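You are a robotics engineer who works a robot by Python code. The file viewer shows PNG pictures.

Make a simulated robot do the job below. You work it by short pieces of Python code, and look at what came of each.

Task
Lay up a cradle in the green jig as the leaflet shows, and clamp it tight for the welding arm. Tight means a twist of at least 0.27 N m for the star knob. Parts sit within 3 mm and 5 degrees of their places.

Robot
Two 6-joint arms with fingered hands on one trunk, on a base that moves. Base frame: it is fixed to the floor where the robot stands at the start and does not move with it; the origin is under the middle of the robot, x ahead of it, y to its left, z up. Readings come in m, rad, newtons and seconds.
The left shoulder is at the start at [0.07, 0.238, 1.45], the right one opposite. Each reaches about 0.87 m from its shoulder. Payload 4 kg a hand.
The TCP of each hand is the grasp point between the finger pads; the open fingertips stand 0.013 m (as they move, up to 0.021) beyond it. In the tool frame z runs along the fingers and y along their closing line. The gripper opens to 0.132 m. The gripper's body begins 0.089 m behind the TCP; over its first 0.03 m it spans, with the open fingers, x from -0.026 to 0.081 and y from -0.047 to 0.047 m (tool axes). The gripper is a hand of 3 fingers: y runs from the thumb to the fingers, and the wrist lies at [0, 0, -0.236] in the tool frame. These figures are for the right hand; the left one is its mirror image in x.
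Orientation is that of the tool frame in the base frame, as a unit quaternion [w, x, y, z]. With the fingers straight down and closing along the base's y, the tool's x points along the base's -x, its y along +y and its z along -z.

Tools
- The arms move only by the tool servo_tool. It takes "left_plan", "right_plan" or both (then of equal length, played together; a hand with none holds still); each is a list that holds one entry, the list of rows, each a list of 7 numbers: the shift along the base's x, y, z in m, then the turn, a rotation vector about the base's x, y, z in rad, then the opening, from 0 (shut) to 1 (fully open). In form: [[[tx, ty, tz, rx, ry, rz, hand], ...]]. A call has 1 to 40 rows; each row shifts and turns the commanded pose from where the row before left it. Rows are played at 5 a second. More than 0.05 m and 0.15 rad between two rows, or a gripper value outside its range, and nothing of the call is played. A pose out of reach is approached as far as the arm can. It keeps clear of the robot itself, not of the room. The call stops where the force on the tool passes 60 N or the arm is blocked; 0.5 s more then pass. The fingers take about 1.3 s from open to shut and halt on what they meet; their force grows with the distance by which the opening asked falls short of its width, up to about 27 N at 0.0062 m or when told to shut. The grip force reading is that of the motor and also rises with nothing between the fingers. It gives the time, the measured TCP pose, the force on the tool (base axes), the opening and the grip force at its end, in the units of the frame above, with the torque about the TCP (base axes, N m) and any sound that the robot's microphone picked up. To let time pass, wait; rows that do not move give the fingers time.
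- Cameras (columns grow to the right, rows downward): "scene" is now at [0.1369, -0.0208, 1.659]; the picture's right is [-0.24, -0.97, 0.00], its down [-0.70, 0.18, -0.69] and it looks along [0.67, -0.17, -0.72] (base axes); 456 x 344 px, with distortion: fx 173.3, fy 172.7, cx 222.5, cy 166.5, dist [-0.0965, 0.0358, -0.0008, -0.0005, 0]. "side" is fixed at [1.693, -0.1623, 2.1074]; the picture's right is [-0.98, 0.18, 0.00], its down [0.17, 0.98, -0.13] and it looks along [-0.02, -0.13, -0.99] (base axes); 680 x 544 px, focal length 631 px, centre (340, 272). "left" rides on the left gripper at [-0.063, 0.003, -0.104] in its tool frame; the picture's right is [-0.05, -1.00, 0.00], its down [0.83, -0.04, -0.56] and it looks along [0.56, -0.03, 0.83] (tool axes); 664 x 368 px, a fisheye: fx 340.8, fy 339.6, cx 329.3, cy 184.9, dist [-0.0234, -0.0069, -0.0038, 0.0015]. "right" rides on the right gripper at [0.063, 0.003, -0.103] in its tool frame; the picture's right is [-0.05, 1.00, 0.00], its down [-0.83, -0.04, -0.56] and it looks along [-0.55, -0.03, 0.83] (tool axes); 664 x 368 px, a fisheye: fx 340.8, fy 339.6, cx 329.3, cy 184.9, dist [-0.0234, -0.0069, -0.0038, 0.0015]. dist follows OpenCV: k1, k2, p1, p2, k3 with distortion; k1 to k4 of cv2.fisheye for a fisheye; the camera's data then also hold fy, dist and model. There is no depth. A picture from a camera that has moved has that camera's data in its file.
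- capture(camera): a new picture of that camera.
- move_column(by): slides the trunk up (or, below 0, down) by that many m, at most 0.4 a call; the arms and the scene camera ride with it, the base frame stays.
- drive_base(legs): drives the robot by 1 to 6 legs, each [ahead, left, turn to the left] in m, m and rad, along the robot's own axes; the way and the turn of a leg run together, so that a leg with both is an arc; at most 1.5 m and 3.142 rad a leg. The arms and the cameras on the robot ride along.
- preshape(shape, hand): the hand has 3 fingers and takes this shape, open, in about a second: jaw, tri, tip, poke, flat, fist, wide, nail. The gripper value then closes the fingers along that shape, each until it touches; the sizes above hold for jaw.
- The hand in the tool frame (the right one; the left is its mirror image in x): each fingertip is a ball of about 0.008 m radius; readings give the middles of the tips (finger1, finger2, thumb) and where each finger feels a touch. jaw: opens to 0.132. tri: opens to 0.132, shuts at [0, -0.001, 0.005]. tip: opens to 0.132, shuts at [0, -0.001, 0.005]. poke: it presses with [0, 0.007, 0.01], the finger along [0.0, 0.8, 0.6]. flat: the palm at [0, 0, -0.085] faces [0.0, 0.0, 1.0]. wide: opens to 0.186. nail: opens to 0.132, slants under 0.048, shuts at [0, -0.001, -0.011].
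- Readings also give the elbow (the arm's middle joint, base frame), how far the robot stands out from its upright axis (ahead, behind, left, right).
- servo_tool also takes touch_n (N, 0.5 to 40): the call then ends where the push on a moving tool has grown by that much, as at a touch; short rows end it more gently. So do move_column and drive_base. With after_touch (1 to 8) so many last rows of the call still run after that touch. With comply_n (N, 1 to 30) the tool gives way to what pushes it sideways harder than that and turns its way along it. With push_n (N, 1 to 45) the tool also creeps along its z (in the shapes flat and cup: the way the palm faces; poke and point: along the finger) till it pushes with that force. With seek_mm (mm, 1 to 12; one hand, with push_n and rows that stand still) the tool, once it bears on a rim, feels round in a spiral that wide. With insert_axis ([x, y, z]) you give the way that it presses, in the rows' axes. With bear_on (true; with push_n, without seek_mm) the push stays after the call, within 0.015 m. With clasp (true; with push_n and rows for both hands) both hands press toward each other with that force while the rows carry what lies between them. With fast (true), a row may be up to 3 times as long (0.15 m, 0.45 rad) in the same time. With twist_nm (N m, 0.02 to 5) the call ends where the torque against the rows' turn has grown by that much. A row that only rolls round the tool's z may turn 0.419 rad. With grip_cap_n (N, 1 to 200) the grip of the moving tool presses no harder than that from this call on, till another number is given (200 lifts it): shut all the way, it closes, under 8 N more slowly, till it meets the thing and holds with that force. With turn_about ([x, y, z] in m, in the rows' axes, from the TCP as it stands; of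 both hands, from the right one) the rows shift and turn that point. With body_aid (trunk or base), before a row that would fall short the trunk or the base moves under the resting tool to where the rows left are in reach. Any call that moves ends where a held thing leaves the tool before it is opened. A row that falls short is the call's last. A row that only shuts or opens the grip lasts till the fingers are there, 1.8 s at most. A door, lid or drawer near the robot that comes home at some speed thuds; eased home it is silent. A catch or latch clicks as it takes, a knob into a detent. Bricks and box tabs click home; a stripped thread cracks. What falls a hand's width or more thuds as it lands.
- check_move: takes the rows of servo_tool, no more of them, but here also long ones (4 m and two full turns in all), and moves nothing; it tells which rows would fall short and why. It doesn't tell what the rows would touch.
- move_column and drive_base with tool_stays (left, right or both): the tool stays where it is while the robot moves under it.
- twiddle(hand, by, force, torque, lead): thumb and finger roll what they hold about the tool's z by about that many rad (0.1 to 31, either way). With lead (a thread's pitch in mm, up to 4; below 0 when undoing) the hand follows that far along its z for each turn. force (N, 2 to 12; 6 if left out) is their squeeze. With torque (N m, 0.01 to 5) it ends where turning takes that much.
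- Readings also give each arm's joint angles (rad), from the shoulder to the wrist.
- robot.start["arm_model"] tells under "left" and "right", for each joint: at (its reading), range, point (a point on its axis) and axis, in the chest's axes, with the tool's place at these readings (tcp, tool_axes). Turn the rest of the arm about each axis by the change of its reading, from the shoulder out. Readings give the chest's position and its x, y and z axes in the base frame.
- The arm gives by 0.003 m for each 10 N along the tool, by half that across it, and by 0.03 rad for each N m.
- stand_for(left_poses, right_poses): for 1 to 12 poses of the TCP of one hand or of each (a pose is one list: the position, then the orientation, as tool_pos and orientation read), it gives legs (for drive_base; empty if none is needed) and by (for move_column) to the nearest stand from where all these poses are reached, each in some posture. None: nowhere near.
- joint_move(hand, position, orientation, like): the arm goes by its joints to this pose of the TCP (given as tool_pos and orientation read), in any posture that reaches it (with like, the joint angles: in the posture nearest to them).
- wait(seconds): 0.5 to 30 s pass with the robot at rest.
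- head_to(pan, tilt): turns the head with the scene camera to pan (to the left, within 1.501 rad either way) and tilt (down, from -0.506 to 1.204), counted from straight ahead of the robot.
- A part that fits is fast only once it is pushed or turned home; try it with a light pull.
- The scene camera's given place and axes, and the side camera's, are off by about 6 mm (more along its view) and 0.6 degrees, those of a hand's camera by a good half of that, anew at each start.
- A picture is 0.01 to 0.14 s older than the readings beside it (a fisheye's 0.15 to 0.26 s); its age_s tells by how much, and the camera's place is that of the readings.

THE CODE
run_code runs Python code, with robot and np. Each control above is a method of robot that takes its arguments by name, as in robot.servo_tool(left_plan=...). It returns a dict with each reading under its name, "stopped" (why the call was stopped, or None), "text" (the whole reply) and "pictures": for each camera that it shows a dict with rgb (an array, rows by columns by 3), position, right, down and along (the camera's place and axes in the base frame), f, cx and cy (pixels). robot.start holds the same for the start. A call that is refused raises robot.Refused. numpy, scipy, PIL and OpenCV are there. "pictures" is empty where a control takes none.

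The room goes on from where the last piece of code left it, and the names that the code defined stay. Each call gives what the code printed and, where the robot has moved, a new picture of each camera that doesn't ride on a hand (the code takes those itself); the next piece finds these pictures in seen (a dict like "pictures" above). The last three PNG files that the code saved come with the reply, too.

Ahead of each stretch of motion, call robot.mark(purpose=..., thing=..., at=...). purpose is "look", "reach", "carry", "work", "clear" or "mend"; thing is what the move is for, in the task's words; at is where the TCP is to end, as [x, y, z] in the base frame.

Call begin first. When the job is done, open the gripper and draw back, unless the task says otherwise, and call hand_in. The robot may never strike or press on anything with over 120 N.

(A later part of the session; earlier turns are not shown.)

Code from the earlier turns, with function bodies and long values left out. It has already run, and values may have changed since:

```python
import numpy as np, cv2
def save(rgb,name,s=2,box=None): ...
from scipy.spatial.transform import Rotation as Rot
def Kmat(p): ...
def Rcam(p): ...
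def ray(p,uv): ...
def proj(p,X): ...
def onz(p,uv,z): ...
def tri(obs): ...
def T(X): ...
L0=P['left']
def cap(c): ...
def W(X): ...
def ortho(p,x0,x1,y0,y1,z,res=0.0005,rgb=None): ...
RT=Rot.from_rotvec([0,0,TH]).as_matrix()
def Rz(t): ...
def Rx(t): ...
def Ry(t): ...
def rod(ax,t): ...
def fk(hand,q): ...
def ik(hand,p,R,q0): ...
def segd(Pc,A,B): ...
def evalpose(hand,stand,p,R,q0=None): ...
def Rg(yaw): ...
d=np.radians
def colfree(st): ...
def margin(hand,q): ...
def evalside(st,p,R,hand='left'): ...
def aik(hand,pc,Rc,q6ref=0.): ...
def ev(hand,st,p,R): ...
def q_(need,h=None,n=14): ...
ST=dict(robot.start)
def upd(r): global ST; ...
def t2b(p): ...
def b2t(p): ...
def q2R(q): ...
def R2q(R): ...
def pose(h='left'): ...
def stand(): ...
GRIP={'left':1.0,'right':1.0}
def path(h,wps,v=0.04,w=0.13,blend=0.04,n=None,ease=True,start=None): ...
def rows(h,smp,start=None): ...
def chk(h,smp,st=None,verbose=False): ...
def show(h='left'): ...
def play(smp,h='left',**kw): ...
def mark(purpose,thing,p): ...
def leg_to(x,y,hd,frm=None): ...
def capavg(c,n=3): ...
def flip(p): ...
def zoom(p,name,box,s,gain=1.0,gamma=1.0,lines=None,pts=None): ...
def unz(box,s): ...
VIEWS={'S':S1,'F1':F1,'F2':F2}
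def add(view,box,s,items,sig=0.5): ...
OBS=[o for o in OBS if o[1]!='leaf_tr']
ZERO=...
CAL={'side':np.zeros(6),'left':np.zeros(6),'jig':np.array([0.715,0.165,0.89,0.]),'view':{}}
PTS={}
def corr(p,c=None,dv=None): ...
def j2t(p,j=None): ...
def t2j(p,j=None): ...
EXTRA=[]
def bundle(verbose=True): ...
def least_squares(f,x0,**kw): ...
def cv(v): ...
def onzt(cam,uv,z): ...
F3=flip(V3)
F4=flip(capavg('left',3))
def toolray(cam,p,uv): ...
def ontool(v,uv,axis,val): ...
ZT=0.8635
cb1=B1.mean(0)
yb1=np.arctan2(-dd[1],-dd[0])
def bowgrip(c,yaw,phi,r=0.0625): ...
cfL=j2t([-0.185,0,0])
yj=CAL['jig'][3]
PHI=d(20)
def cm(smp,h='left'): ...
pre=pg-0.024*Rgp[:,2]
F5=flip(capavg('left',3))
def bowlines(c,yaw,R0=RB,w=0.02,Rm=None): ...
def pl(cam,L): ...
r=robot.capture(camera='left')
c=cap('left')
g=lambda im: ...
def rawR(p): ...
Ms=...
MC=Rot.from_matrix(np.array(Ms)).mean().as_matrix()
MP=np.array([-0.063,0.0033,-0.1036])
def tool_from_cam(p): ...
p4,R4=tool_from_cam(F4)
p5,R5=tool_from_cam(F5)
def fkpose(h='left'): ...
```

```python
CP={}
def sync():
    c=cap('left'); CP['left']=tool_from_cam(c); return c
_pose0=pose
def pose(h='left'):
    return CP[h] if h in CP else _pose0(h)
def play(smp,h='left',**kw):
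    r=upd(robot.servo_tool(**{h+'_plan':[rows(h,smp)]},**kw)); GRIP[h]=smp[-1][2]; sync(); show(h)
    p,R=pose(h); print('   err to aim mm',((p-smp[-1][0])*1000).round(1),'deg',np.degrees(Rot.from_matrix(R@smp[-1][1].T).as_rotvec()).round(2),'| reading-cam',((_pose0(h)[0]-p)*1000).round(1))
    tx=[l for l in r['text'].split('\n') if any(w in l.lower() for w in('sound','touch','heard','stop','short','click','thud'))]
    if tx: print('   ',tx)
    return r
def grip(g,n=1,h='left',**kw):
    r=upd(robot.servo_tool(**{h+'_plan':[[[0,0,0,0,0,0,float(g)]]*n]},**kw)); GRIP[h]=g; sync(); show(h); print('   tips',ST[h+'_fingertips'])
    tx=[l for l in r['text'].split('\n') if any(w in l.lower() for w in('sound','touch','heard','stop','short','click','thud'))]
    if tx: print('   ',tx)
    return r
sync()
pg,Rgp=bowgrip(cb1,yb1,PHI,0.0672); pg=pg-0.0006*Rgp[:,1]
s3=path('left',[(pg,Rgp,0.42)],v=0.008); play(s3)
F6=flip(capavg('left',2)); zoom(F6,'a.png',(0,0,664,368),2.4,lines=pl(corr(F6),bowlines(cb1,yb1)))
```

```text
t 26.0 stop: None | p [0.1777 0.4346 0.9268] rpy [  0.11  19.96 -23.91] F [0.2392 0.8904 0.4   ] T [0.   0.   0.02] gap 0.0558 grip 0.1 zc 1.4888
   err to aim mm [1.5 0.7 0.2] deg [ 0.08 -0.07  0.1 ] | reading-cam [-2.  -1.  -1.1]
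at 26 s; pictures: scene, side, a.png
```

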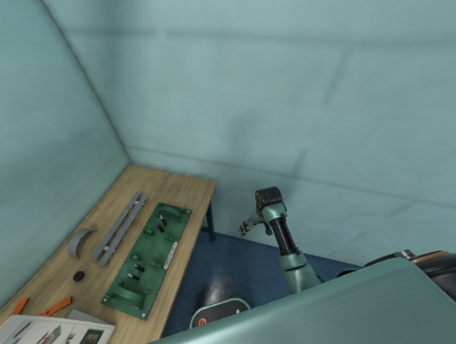

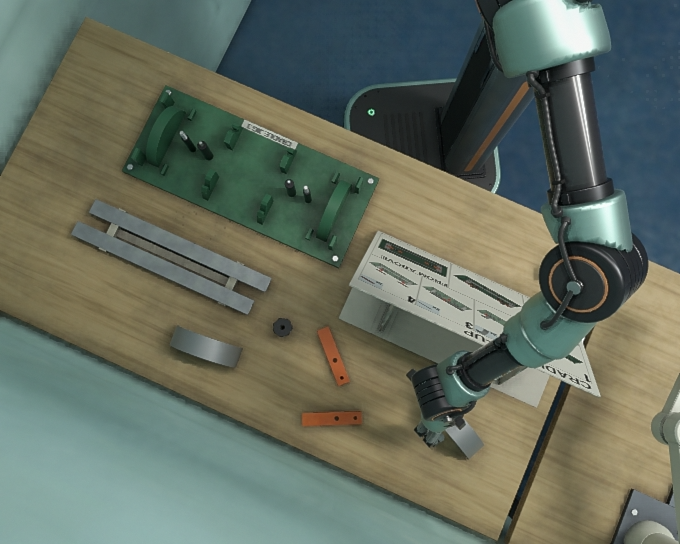

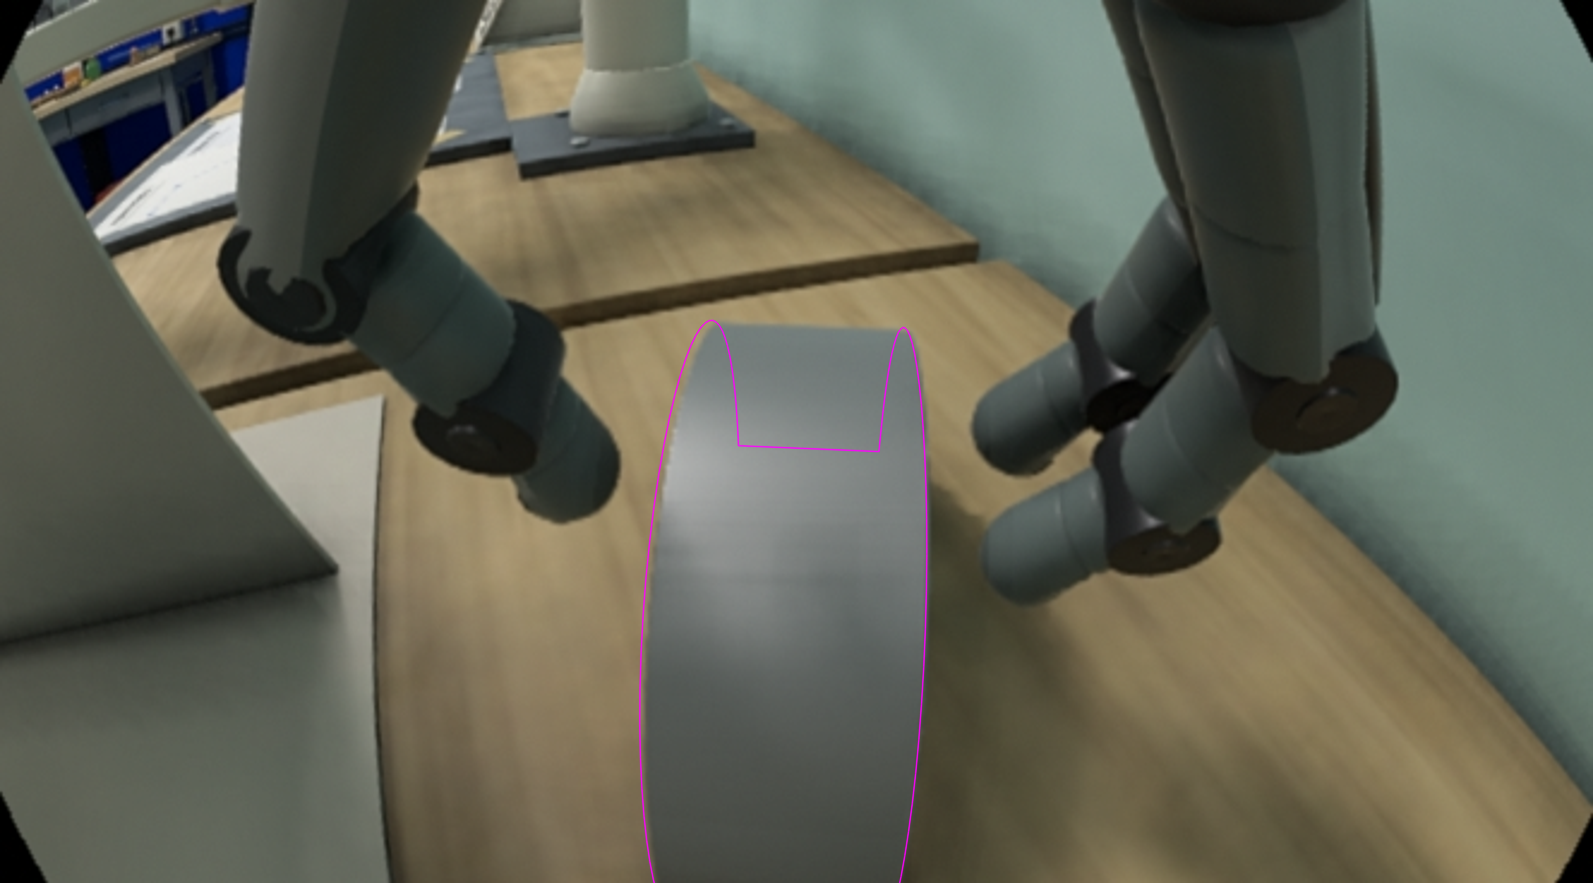

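```python
grip(0.0)
print(ST['text'][:1200])
F7=flip(capavg('left',2)); zoom(F7,'a.png',(0,0,664,368),2.4,lines=pl(corr(F7),bowlines(cb1,yb1)))
```

```text
t 27.6 stop: None | p [0.1777 0.435  0.9265] rpy [  0.19  19.97 -23.92] F [-0.7775  0.0741 -0.7   ] T [-0.0056  0.0083 -0.02  ] gap 0.0366 grip 27.1 zc 1.4887
   tips [[-0.0119, 0.0257, 0.0049], [0.0129, 0.0247, 0.0053], [-0.0001, -0.0272, 0.0025]]
    ['left_touch: [[-0.0115, 0.0198, 0.0052], [0.0113, 0.0195, 0.0048], [0.0003, -0.0202, 0.0029]]']
t: 27.6
left_tool_pos: [1.511, -0.0184, 0.9255]
left_orientation: [-0.15, 0.48, 0.86, 0.086]
left_force: [-0.6, 0.5, -0.7]
left_mean force: [0.27, 0.13, 0.1]
left_ft_torque: [0.0, 0.01, -0.02]
left_finger_gap: 0.0366
left_grip_force: 27.1
left_shape: jaw
left_fingertips: [[-0.0119, 0.0257, 0.0049], [0.0129, 0.0247, 0.0053], [-0.0001, -0.0272, 0.0025]]
left_touch: [[-0.0115, 0.0198, 0.0052], [0.0113, 0.0195, 0.0048], [0.0003, -0.0202, 0.0029]]
left_joint angles: [-0.824, 1.215, 0.0, 1.187, 1.15, -0.777, 0.436]
left_elbow: [1.39, -0.2149, 1.3864]
right_tool_pos: [1.7097, -1.0214, 0.9724]
right_orientation: [-0.001, 0.044, 0.999, 0.0]
right_force: [0.1, -0.6, 0.1]
right_mean force: [-0.19, -0.21, 0.04]
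right_ft_torque: [-0.02, 0.0, 0.01]
right_finger_gap: 0.1317
right_grip_force: 0.1
right_shape: jaw
right_fingertips: [[0.0119, 0.0731, 0.0053], [-0.0117, 0.0742, 0.0047], [-0.0006, -0.0752, 0.0044]]
right_joint angles: [-0.052, 0.012, 0.0, 1.848, 0.014, -1.798, -1.567]
right_elbow: [1.3957, -0.9982, 1.166]
left joints allow a turn about the tool's z of: [3.316, -2.443]
trunk travel left (down, up): [-0.935, 0.005]
robot x, y, heading: [1.3347, -0.7495, -0.087]
stands out: [0.436, 0.271
at 28 s; pictures: scene, side, a.png
```

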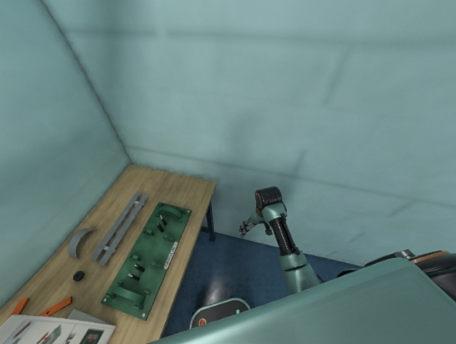

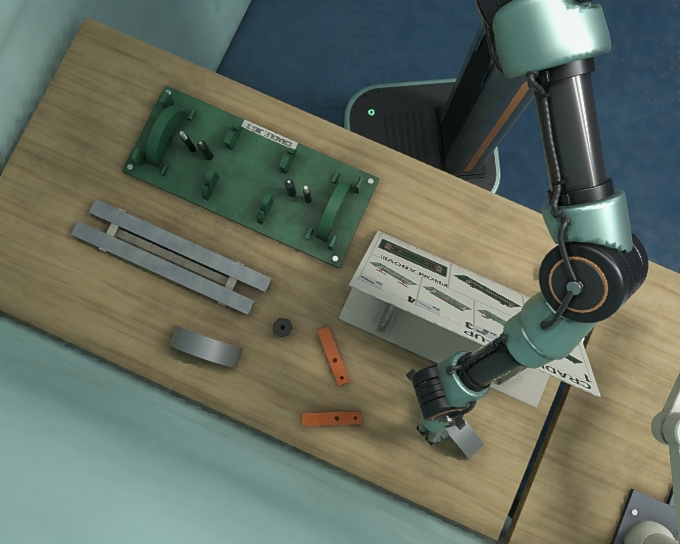

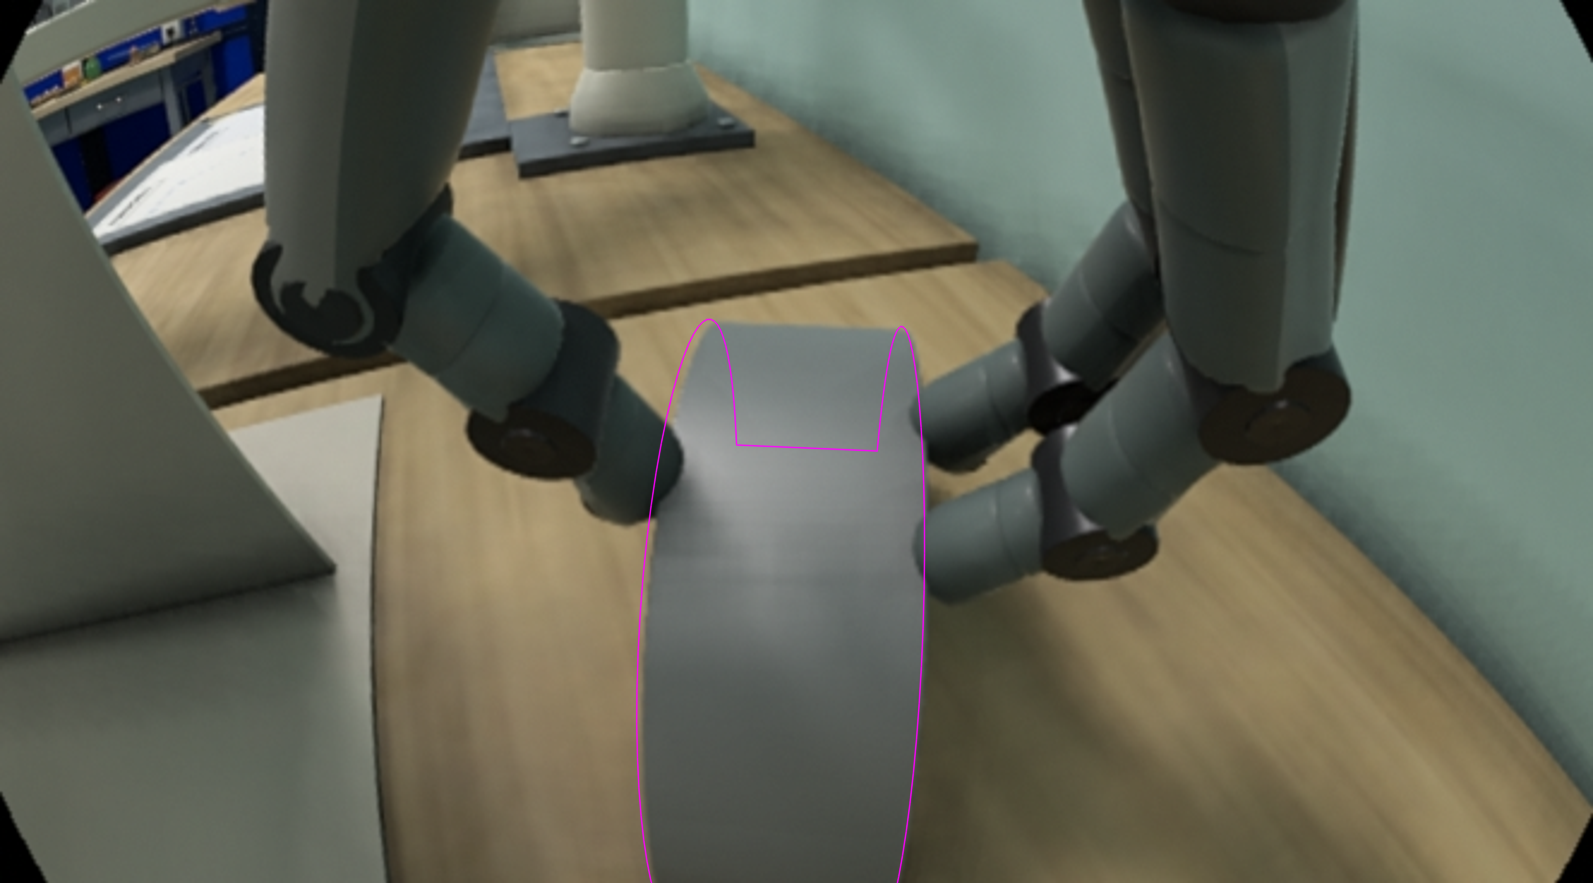

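```python
p,R=pose(); HOLD=(R.T@(cb1-p),R.T@Rz(yb1))   # part's origin and axes in the tool frame
def tool_for(c,Rp,hold=None):
    hp,hR=hold or HOLD; R=Rp@hR.T; return np.array(c,float)-R@hp,R
print(HOLD)
W1=[tool_for(c,Rz(y)) for c,y in((cb1+[0.003,0.003,0.022],yb1),([0.23,0.475,ZT+0.028],yb1),([0.4,0.485,ZT+0.05],d(-30)),([0.545,0.45,ZT+0.088],d(-58)),([0.555,0.31,ZT+0.095],d(-84)),(cfL+[0.003,0.04,0.078],yj-np.pi/2),(cfL+[0,0,0.072],yj-np.pi/2),(cfL+[0,0,0.056],yj-np.pi/2))]
s4=path('left',W1,v=0.03,w=0.11,blend=0.03); chk('left',s4); cm(s4)
mark('carry','first bow',tool_for(cfL,Rz(yj-np.pi/2))[0])
play(s4); print(ST['left_fingertips'],ST.get('left_touch'))
F8=flip(capavg('left',3)); VIEWS['F8']=F8
def box(x0,x1,y0,y1,z0,z1):
    L=[np.array([[x0,y0,z],[x1,y0,z],[x1,y1,z],[x0,y1,z],[x0,y0,z]]) for z in(z0,z1)]+[np.array([[x,y,z0],[x,y,z1]]) for x in(x0,x1) for y in(y0,y1)]
    return L
def dens(l,n=6): return np.concatenate([np.linspace(l[i],l[i+1],n) for i in range(len(l)-1)])
def circ(x,y,z,r): t=np.linspace(0,2*np.pi,25); return np.c_[x+r*np.cos(t),y+r*np.sin(t),np.full(25,z)]
def jiglines(sx):
    L=[];t=np.linspace(0,np.pi,40)
    for sy in(-1,1):
        L+=box(sx*0.1562,sx*0.1637,sy*0.0535,sy*0.0737,0,0.0105)+box(sx*0.2066,sx*0.215,sy*0.0535,sy*0.0735,0,0.044)+[circ(sx*0.2261,sy*0.0862,0.003,0.006)]
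    L+=[np.c_[np.full(40,sx*x),0.063*np.cos(t),0.063*np.sin(t)] for x in(0.1753,0.1957)]
    L+=[circ(sx*PTS['stud'][0],0,PTS['stud'][2],0.004),circ(sx*PTS['pin'][0],0,PTS['pin'][2],0.003),circ(sx*PTS['sh'][0],0,PTS['sh'][2],0.008)]
    return [j2t(dens(l) if len(l)<6 else l) for l in L]
def held(hold=None):
    p,R=pose(); hp,hR=hold or HOLD; return p+R@hp,R@hR
c,Rm=held()
zoom(F8,'a.png',(0,0,664,368),2.4,1.3,0.85,lines=pl(corr(F8),bowlines(c,0,Rm=Rm)+jiglines(-1))); zoom(F8,'b.png',(0,0,664,368),2.4,1.3,0.85)
```

```text
(array([ 0.001 , -0.0012,  0.0674]), array([[-0.9399, -0.0019,  0.3415],
       [-0.0009,  1.    ,  0.0031],
       [-0.3415,  0.0026, -0.9399]]))
left rows 27 min margin 0.20 min leaflet clearance 0.048 q6 -0.55 0.5 max dq 0.17
every row is in reach
t 33.7 stop: stopped in row 27 (left hand): the held thing left the tool; the commanded pose is now the measured one | p [0.5395 0.1365 0.9987] rpy [  0.27  20.33 -89.46] F [-0.7817  0.4347 -0.7   ] T [ 0.0139 -0.0026  0.    ] gap 0.0039 grip 0.0 zc 1.4897
   err to aim mm [2.7 0.1 4.9] deg [ 0.37 -0.07 -0.08] | reading-cam [-1.3 -1.6 -0. ]
    ['stopped in row 27 (left hand): the held thing left the tool; the commanded pose is now the measured one']
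[[-0.0125, 0.0111, 0.0057], [0.0125, 0.0097, 0.0049], [0.0005, -0.0113, 0.0039]] [[-0.0115, 0.0198, 0.0052], [0.0113, 0.0195, 0.0048], [0.0003, -0.0202, 0.0029]]
at 34 s; pictures: scene, side, a.png, b.png
```

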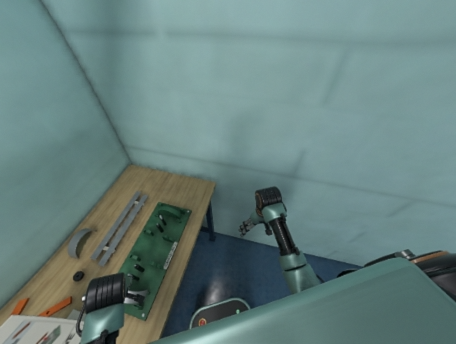

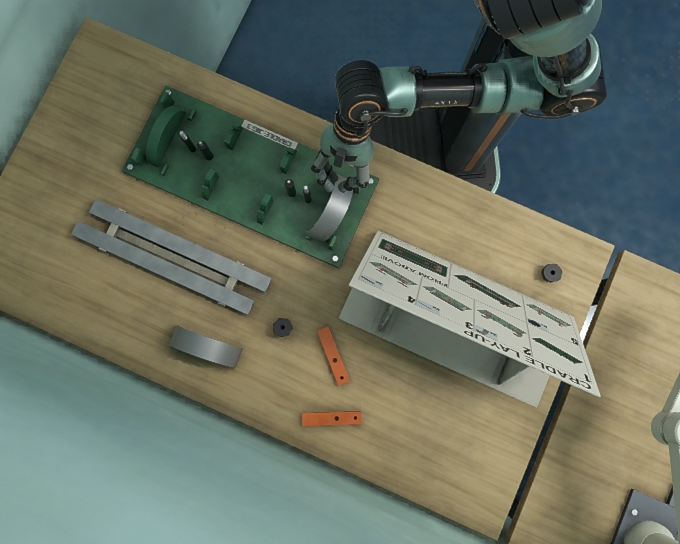

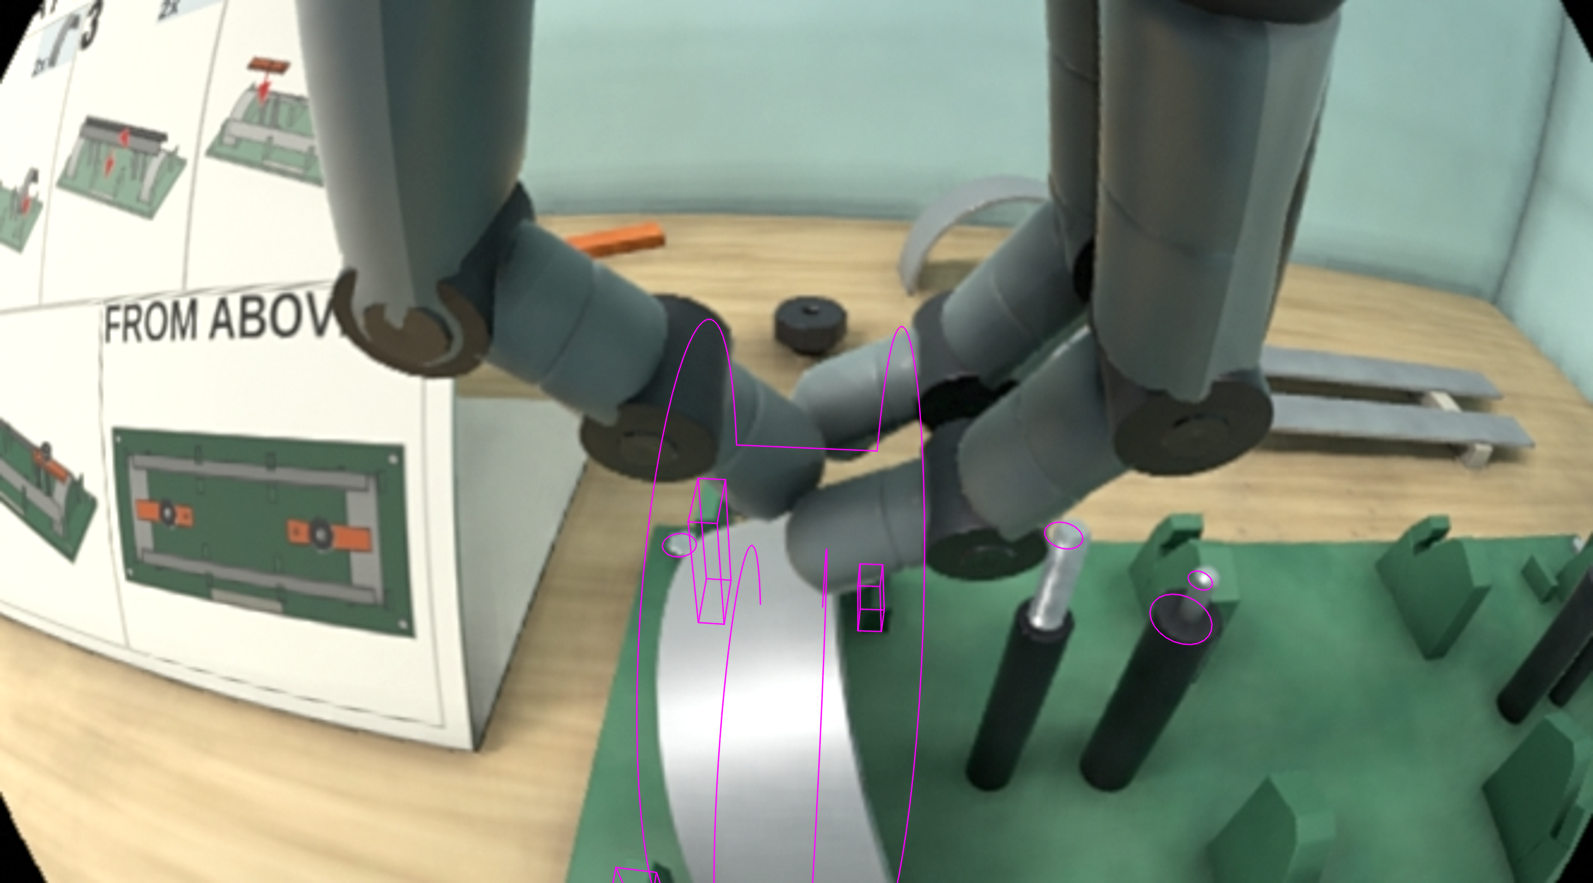

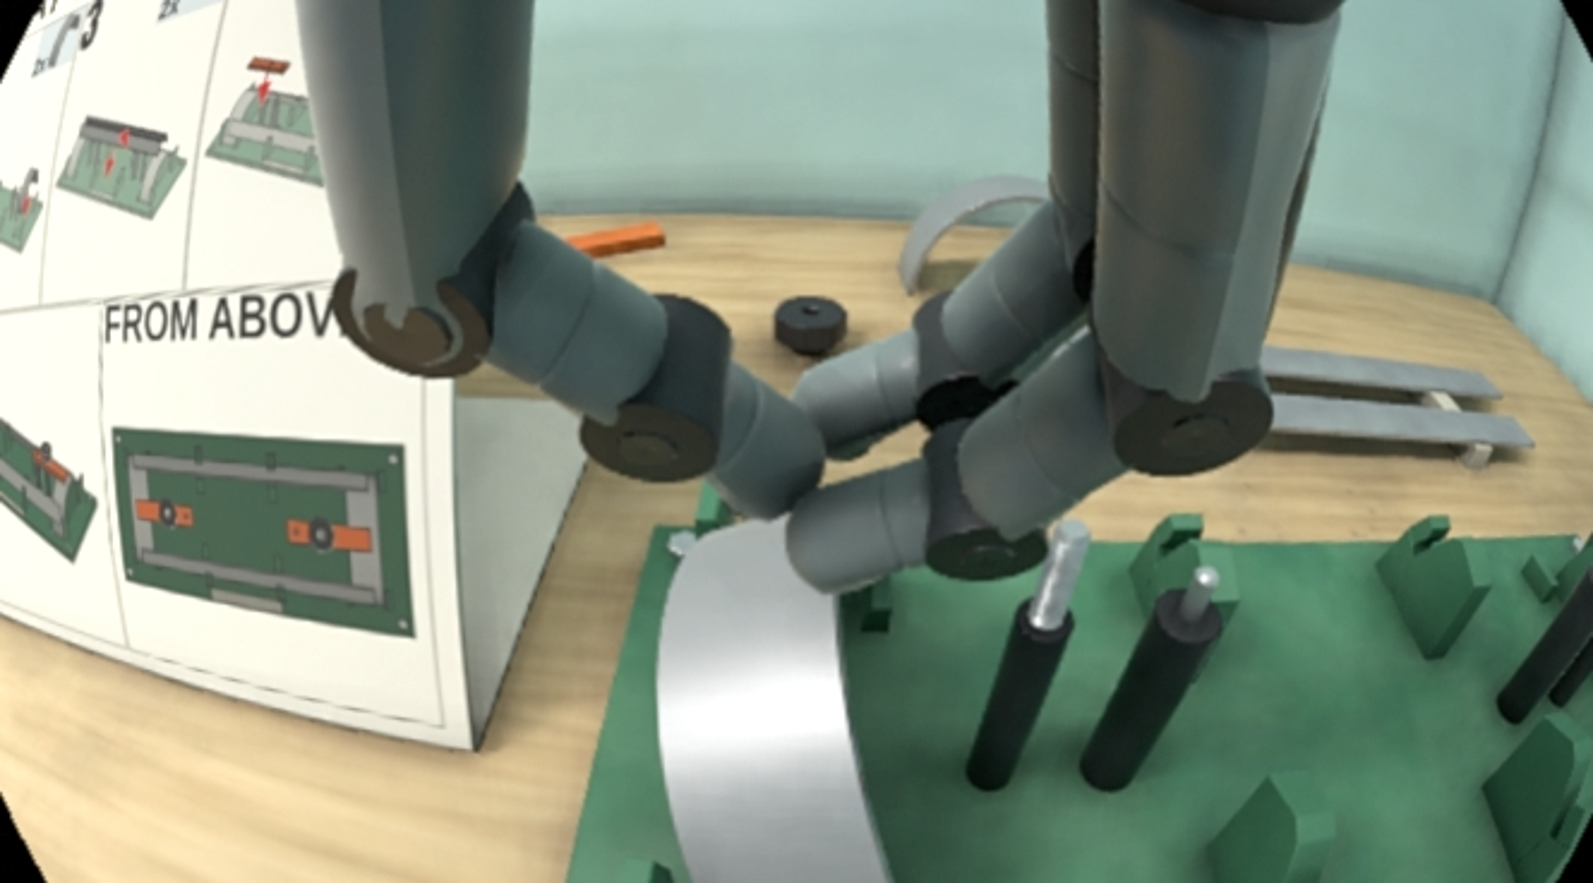

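```python
print(ST['text'][-900:])
F9=flip(capavg('left',3)); S9=capavg('side',3); C9=capavg('scene',2)
zoom(F9,'a.png',(200,170,480,368),5,1.0,1.0)
zoom(S9,'b.png',(280,150,390,275),9,1.2,0.9,lines=pl(corr(S9),bowlines(cfL,yj-np.pi/2)))
zoom(S9,'c.png',(280,150,390,275),9,1.2,0.9)
```

```text
2008]
right_tool_pos: [1.7107, -1.0229, 0.9716]
right_orientation: [-0.001, 0.044, 0.999, 0.0]
right_force: [0.7, -0.2, 0.1]
right_ft_torque: [-0.01, 0.02, 0.04]
right_finger_gap: 0.1317
right_grip_force: 0.1
right_shape: jaw
right_fingertips: [[0.0119, 0.0731, 0.0053], [-0.0117, 0.0742, 0.0047], [-0.0006, -0.0752, 0.0044]]
right_joint angles: [-0.052, 0.01, 0.0, 1.848, 0.012, -1.798, -1.567]
right_elbow: [1.3963, -0.9969, 1.1672]
left joints allow a turn about the tool's z of: [2.443, -3.491]
trunk travel left (down, up): [-0.935, 0.005]
robot x, y, heading: [1.3347, -0.7495, -0.087]
stands out: [0.435, 0.271, 0.33, 0.326]
chest position: [1.3354, -0.7497, 1.4897]
chest axes: [[0.9964, -0.0851, -0.0009], [0.0851, 0.9964, 0.0003], [0.0009, -0.0003, 1.0]]
head pan, tilt: [-0.246, 0.799]
stopped in row 27 (left hand): the held thing left the tool; the commanded pose is now the measured one
at 34 s; pictures: a.png, b.png, c.png
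```

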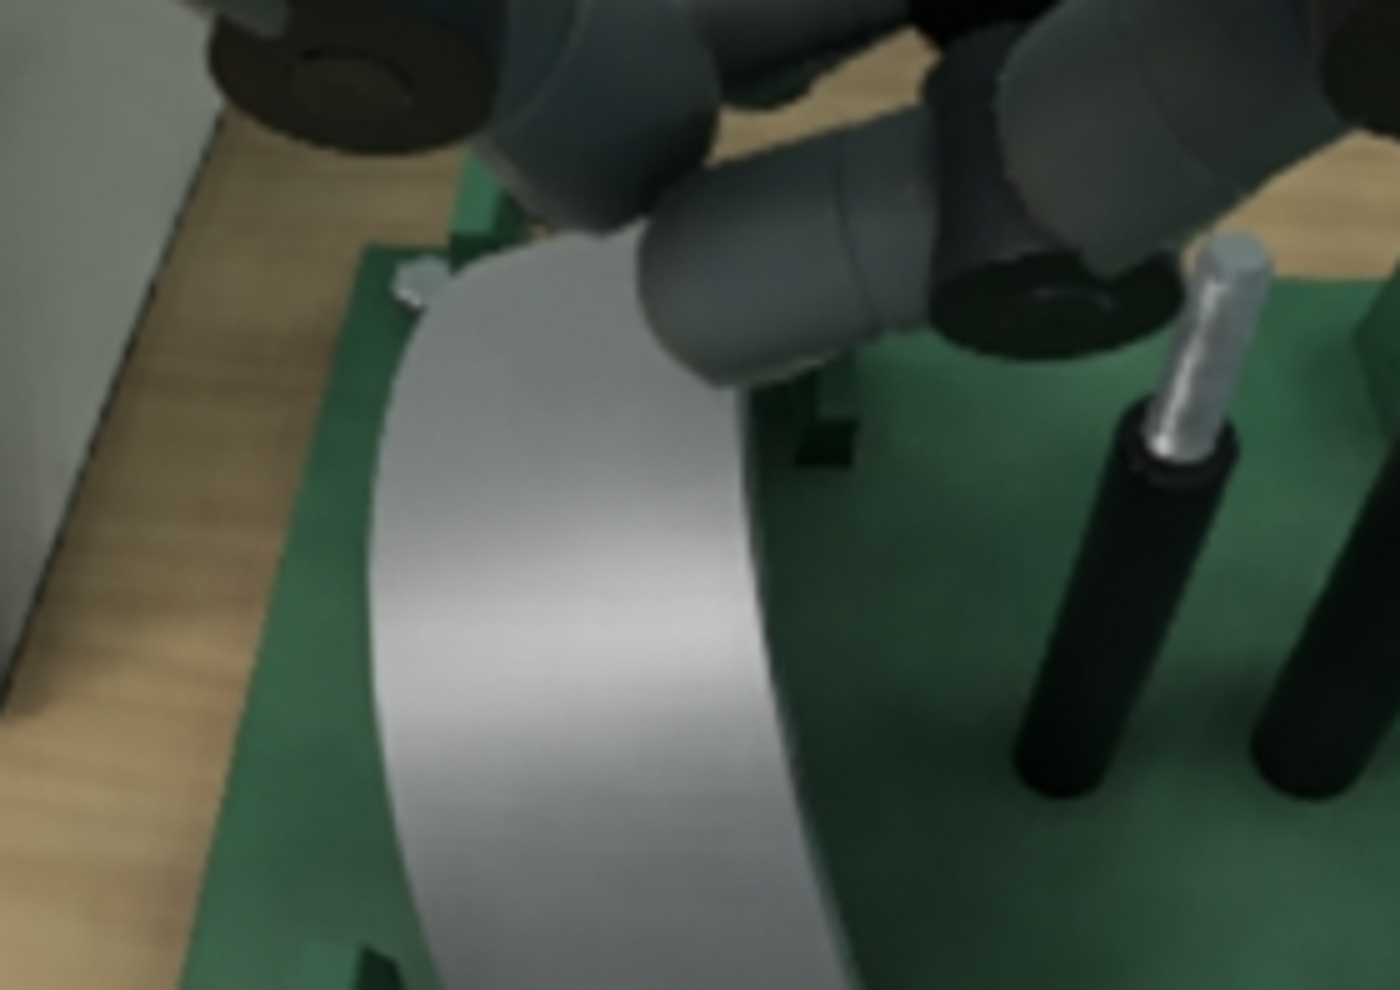

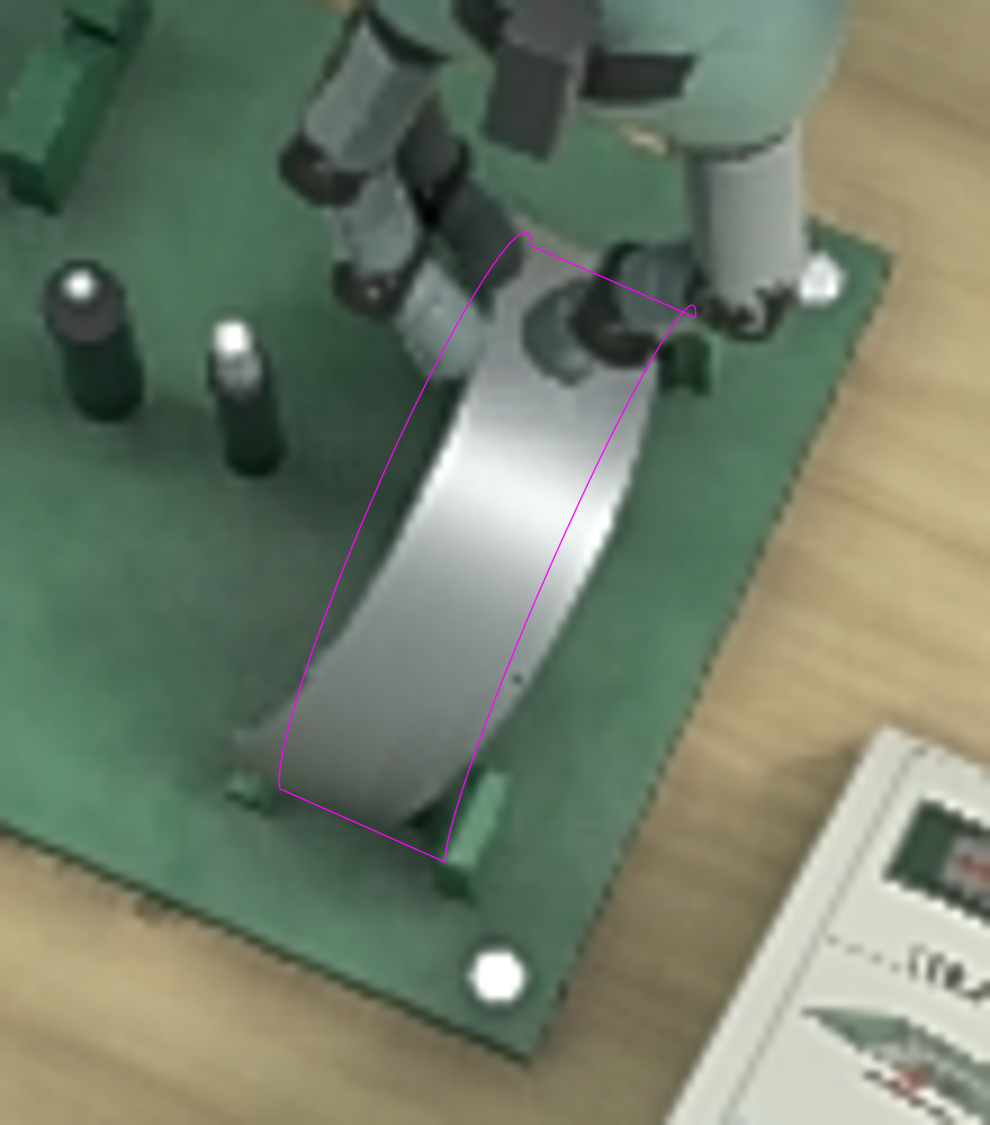

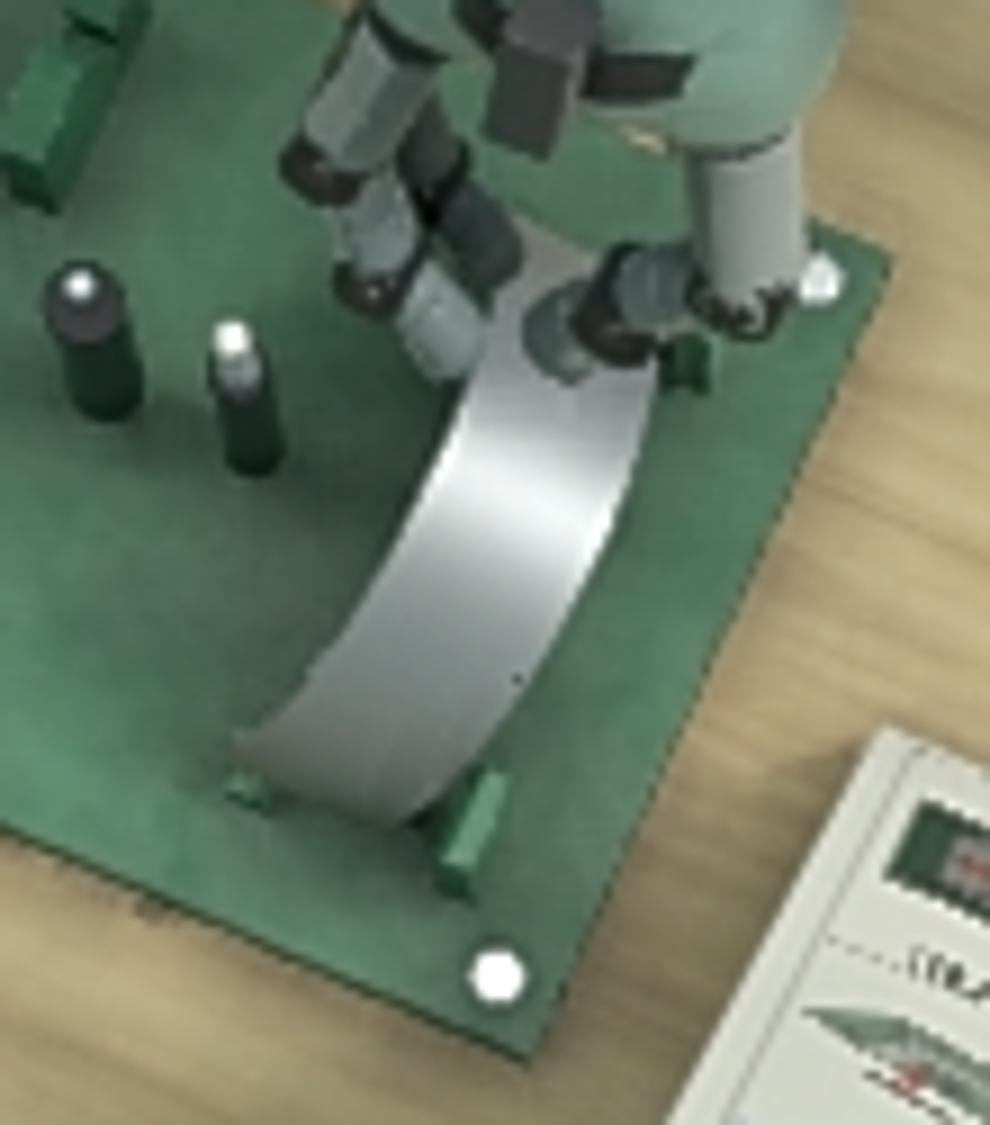

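```python
def toolcam(p,c=None):
    """the hand camera in the tool frame"""
    c=CAL['left'] if c is None else c; q=dict(p); R=Rot.from_rotvec(c[3:]).as_matrix()@MC
    if p.get('flipped'): R=R*[-1,-1,1]
    q['position']=MP+c[:3]; q['right'],q['down'],q['along']=R.T; return q
def sphere(cam,c,r):
    v=np.array(c)-cam['position']; D=np.linalg.norm(v); v/=D; e1=np.cross(v,[0,1,0.]); e1/=np.linalg.norm(e1); e2=np.cross(v,e1); t=np.linspace(0,2*np.pi,40); al=np.arcsin(r/D)
    return proj(cam,cam['position']+np.cos(al)*v+np.sin(al)*(np.outer(np.cos(t),e1)+np.outer(np.sin(t),e2)))
tips7=[[-0.0119,0.0257,0.0049],[0.0129,0.0247,0.0053],[-0.0001,-0.0272,0.0025]]
tips4=[[-0.0121,0.0458,0.0051],[0.0123,0.0457,0.0055],[0.0,-0.048,0.0034]]
tips3=[[-0.0127,0.0735,0.0051],[0.012,0.0741,0.005],[-0.0003,-0.0743,0.0042]]
for nm,Fv,tp,bx,s in(('a.png',F7,tips7,(220,130,460,280),6),('b.png',F4,tips4,(170,130,500,280),4.6),('c.png',F3,tips3,(100,130,570,280),3.3)):
    tc=toolcam(Fv); zoom(Fv,nm,bx,s,1.5,0.8,lines=[sphere(tc,c,0.008) for c in tp])
```

```text
at 34 s; pictures: a.png, b.png, c.png
```

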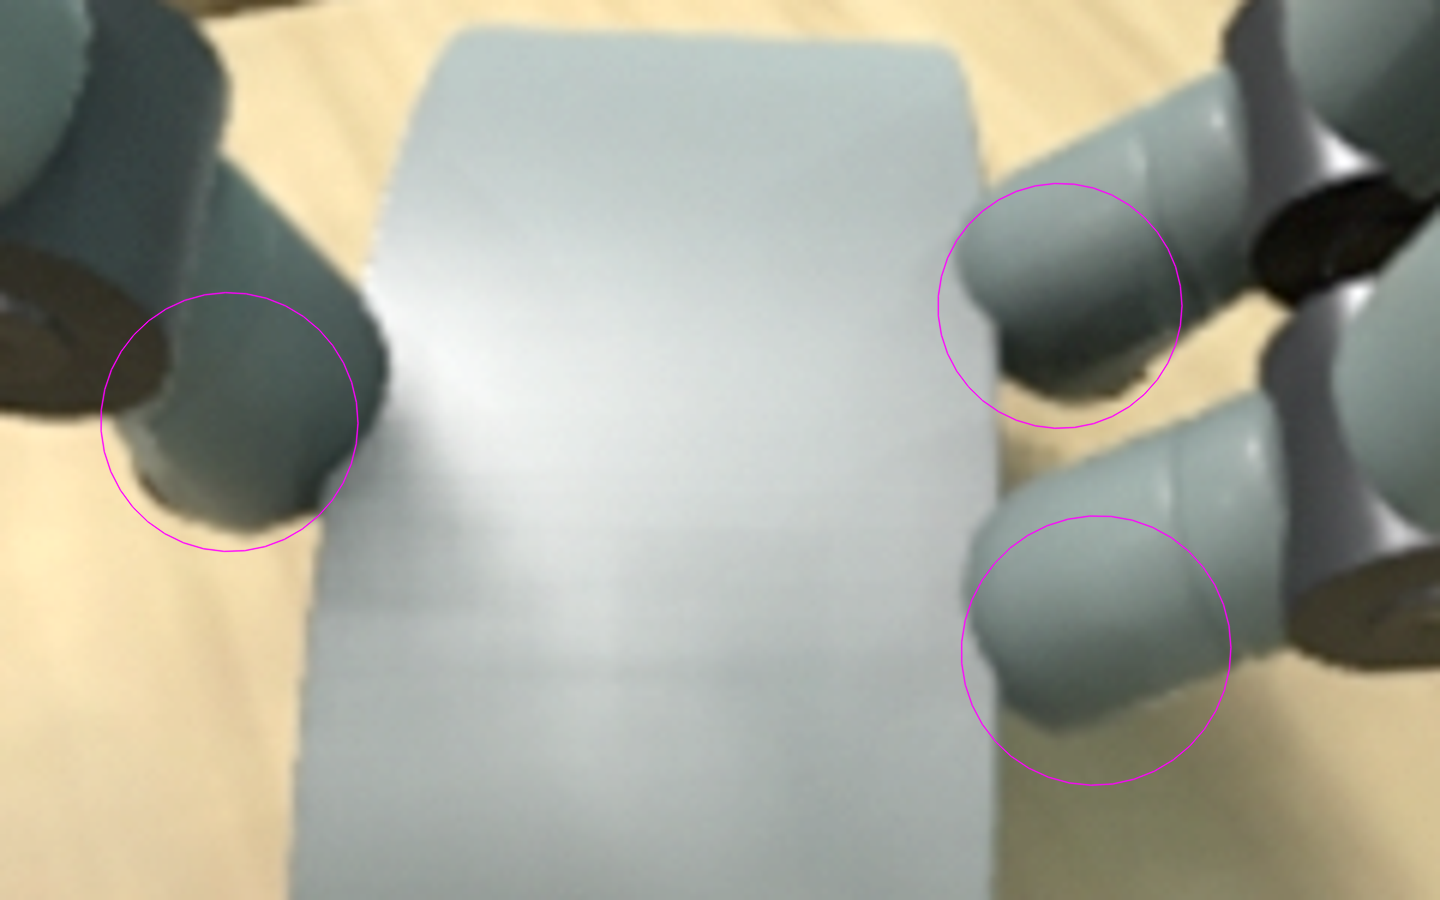

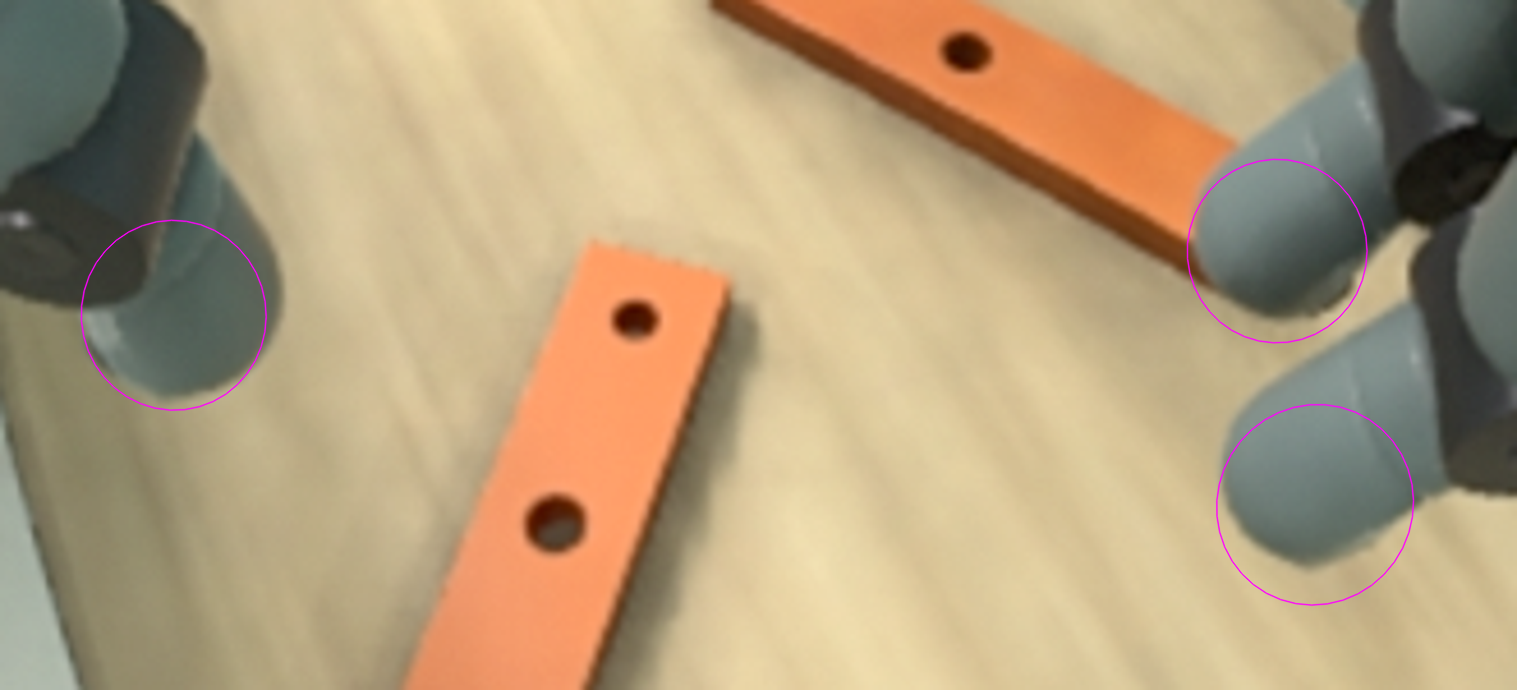

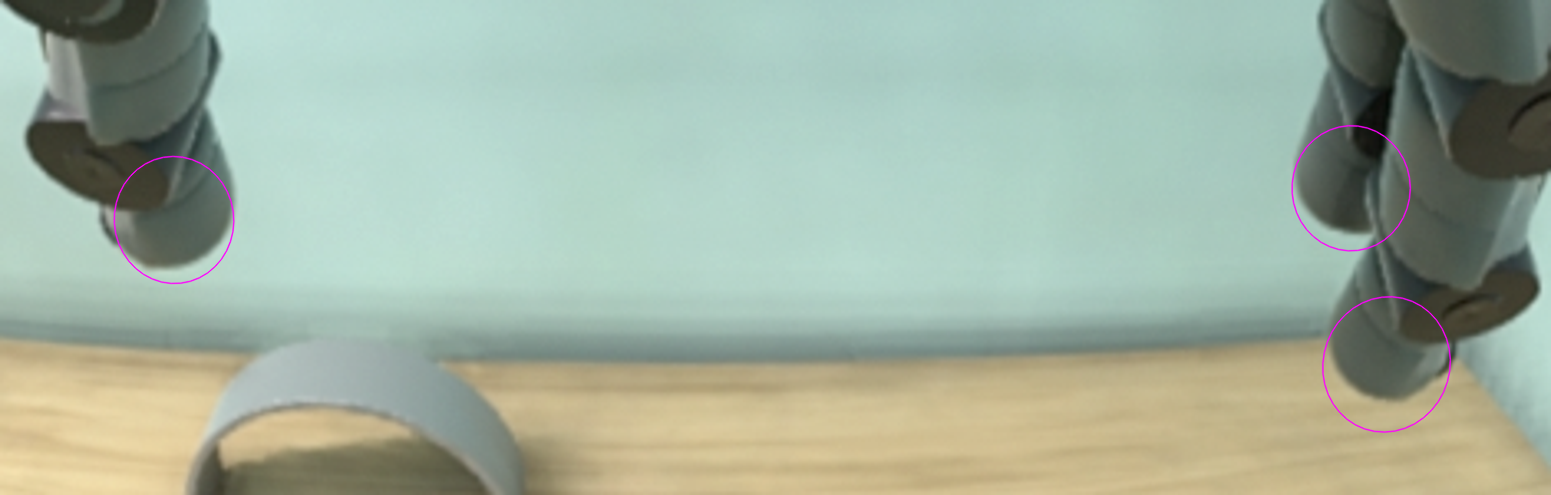

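```python
VIEWS['F9']=F9; VIEWS.pop('F8',None)
ZERO.update({'lno':[2],'lni':[2]})
add('F9',(200,170),5,[('stud',-1,0,1237,257),('bolt',-1,1,422,282),('corner',-1,1,364,246),('lno',-1,1,796,466),('lni',-1,1,850,466)],0.5)
add('F9',(0,0),2.4,[('pin',-1,0,1207,577),('sh',-1,0,1188,617),('k2',811,309),('A_fr',1534,444),('B_fr',1502,396),('s2_n1',664,235),('lipo',-1,1,1171,516),('lipi',-1,1,1201,515),('rti',-1,1,1239,601)],0.7)
OBS=[o for o in OBS if not(o[0]=='F9' and o[1]=='s2_n1')]
add('F2',(125,218),7,[('lno',-1,1,660,390),('lni',-1,1,698,392)],0.6)
TIPOBS=[(np.array(tips7),np.array([unz((220,130),6)(*q) for q in((1092,598),(1068,278),(255,395))])),(np.array(tips4),np.array([unz((170,130),4.6)(*q) for q in((1315,468),(1283,232),(188,300))]))]
EXTRA[:]=[lambda P_,x:np.concatenate([((proj(toolcam(F7,x[6:12]),t)-u_)/4.0).ravel() for t,u_ in TIPOBS])]
import inspect
bundle()
for n in('stud','pin','sh','lno','lni','lbo','lbi','tbi','ffi','ffo','b1_r1','b2_fl','s1_h','k2','A_fl'): print(n,PTS[n])
print({k:v for k,v in CAL['view'].items()})
```

```text
S rms 0.27 []
F1 rms 0.43 [('rbi', 1, 1, [-1.5, 0.2])]
F2 rms 0.36 []
F3 rms 0.35 [('s2_n1', None, None, [-1.4, 0.1])]
F4 rms 0.10 []
F9 rms 0.37 []
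side [-0.0027 -0.001  -0.0057 -0.0013  0.0005  0.0078] 
left [-0.0003  0.0002  0.0009  0.0007  0.0012  0.0052] +- [0.0008 0.0007 0.0011 0.0013 0.0021 0.0015] 
jig [0.7207 0.161  0.8737 0.0078] +- [0.0007 0.001  0.0011 0.0018]
stud [0.1279 0.     0.0932]
pin [ 0.0919 -0.      0.0799]
sh [ 0.0921 -0.      0.067 ]
lno [0.1637 0.0527 0.    ]
lni [0.1555 0.0529 0.    ]
lbo [0.164  0.0732 0.    ]
lbi [0.1563 0.073  0.    ]
tbi [0.2063 0.0732 0.    ]
ffi [0.175  0.0622 0.    ]
ffo [0.1953 0.0629 0.    ]
b1_r1 [0.2099 0.3976 0.8625]
b2_fl [0.5849 0.4798 0.8632]
s1_h [0.4123 0.4254 0.8719]
k2 [0.5308 0.4098 0.8854]
A_fl [0.5907 0.334  0.8783]
{'F1': array([ 0.0001, -0.    , -0.    ,  0.0004,  0.0004,  0.0002]), 'F2': array([ 0.0004,  0.    ,  0.0002,  0.    , -0.0004,  0.0009]), 'F3': array([ 0.0003, -0.0005, -0.0002, -0.001 , -0.0004, -0.0012]), 'F4': array([-0.0003,  0.    ,  0.0004,  0.0001,  0.0004, -0.0002]), 'F9': array([-0.0005,  0.0004, -0.0003,  0.0002,  0.0004, -0.0003])}
at 34 s; pictures: none, as the robot has not moved
```

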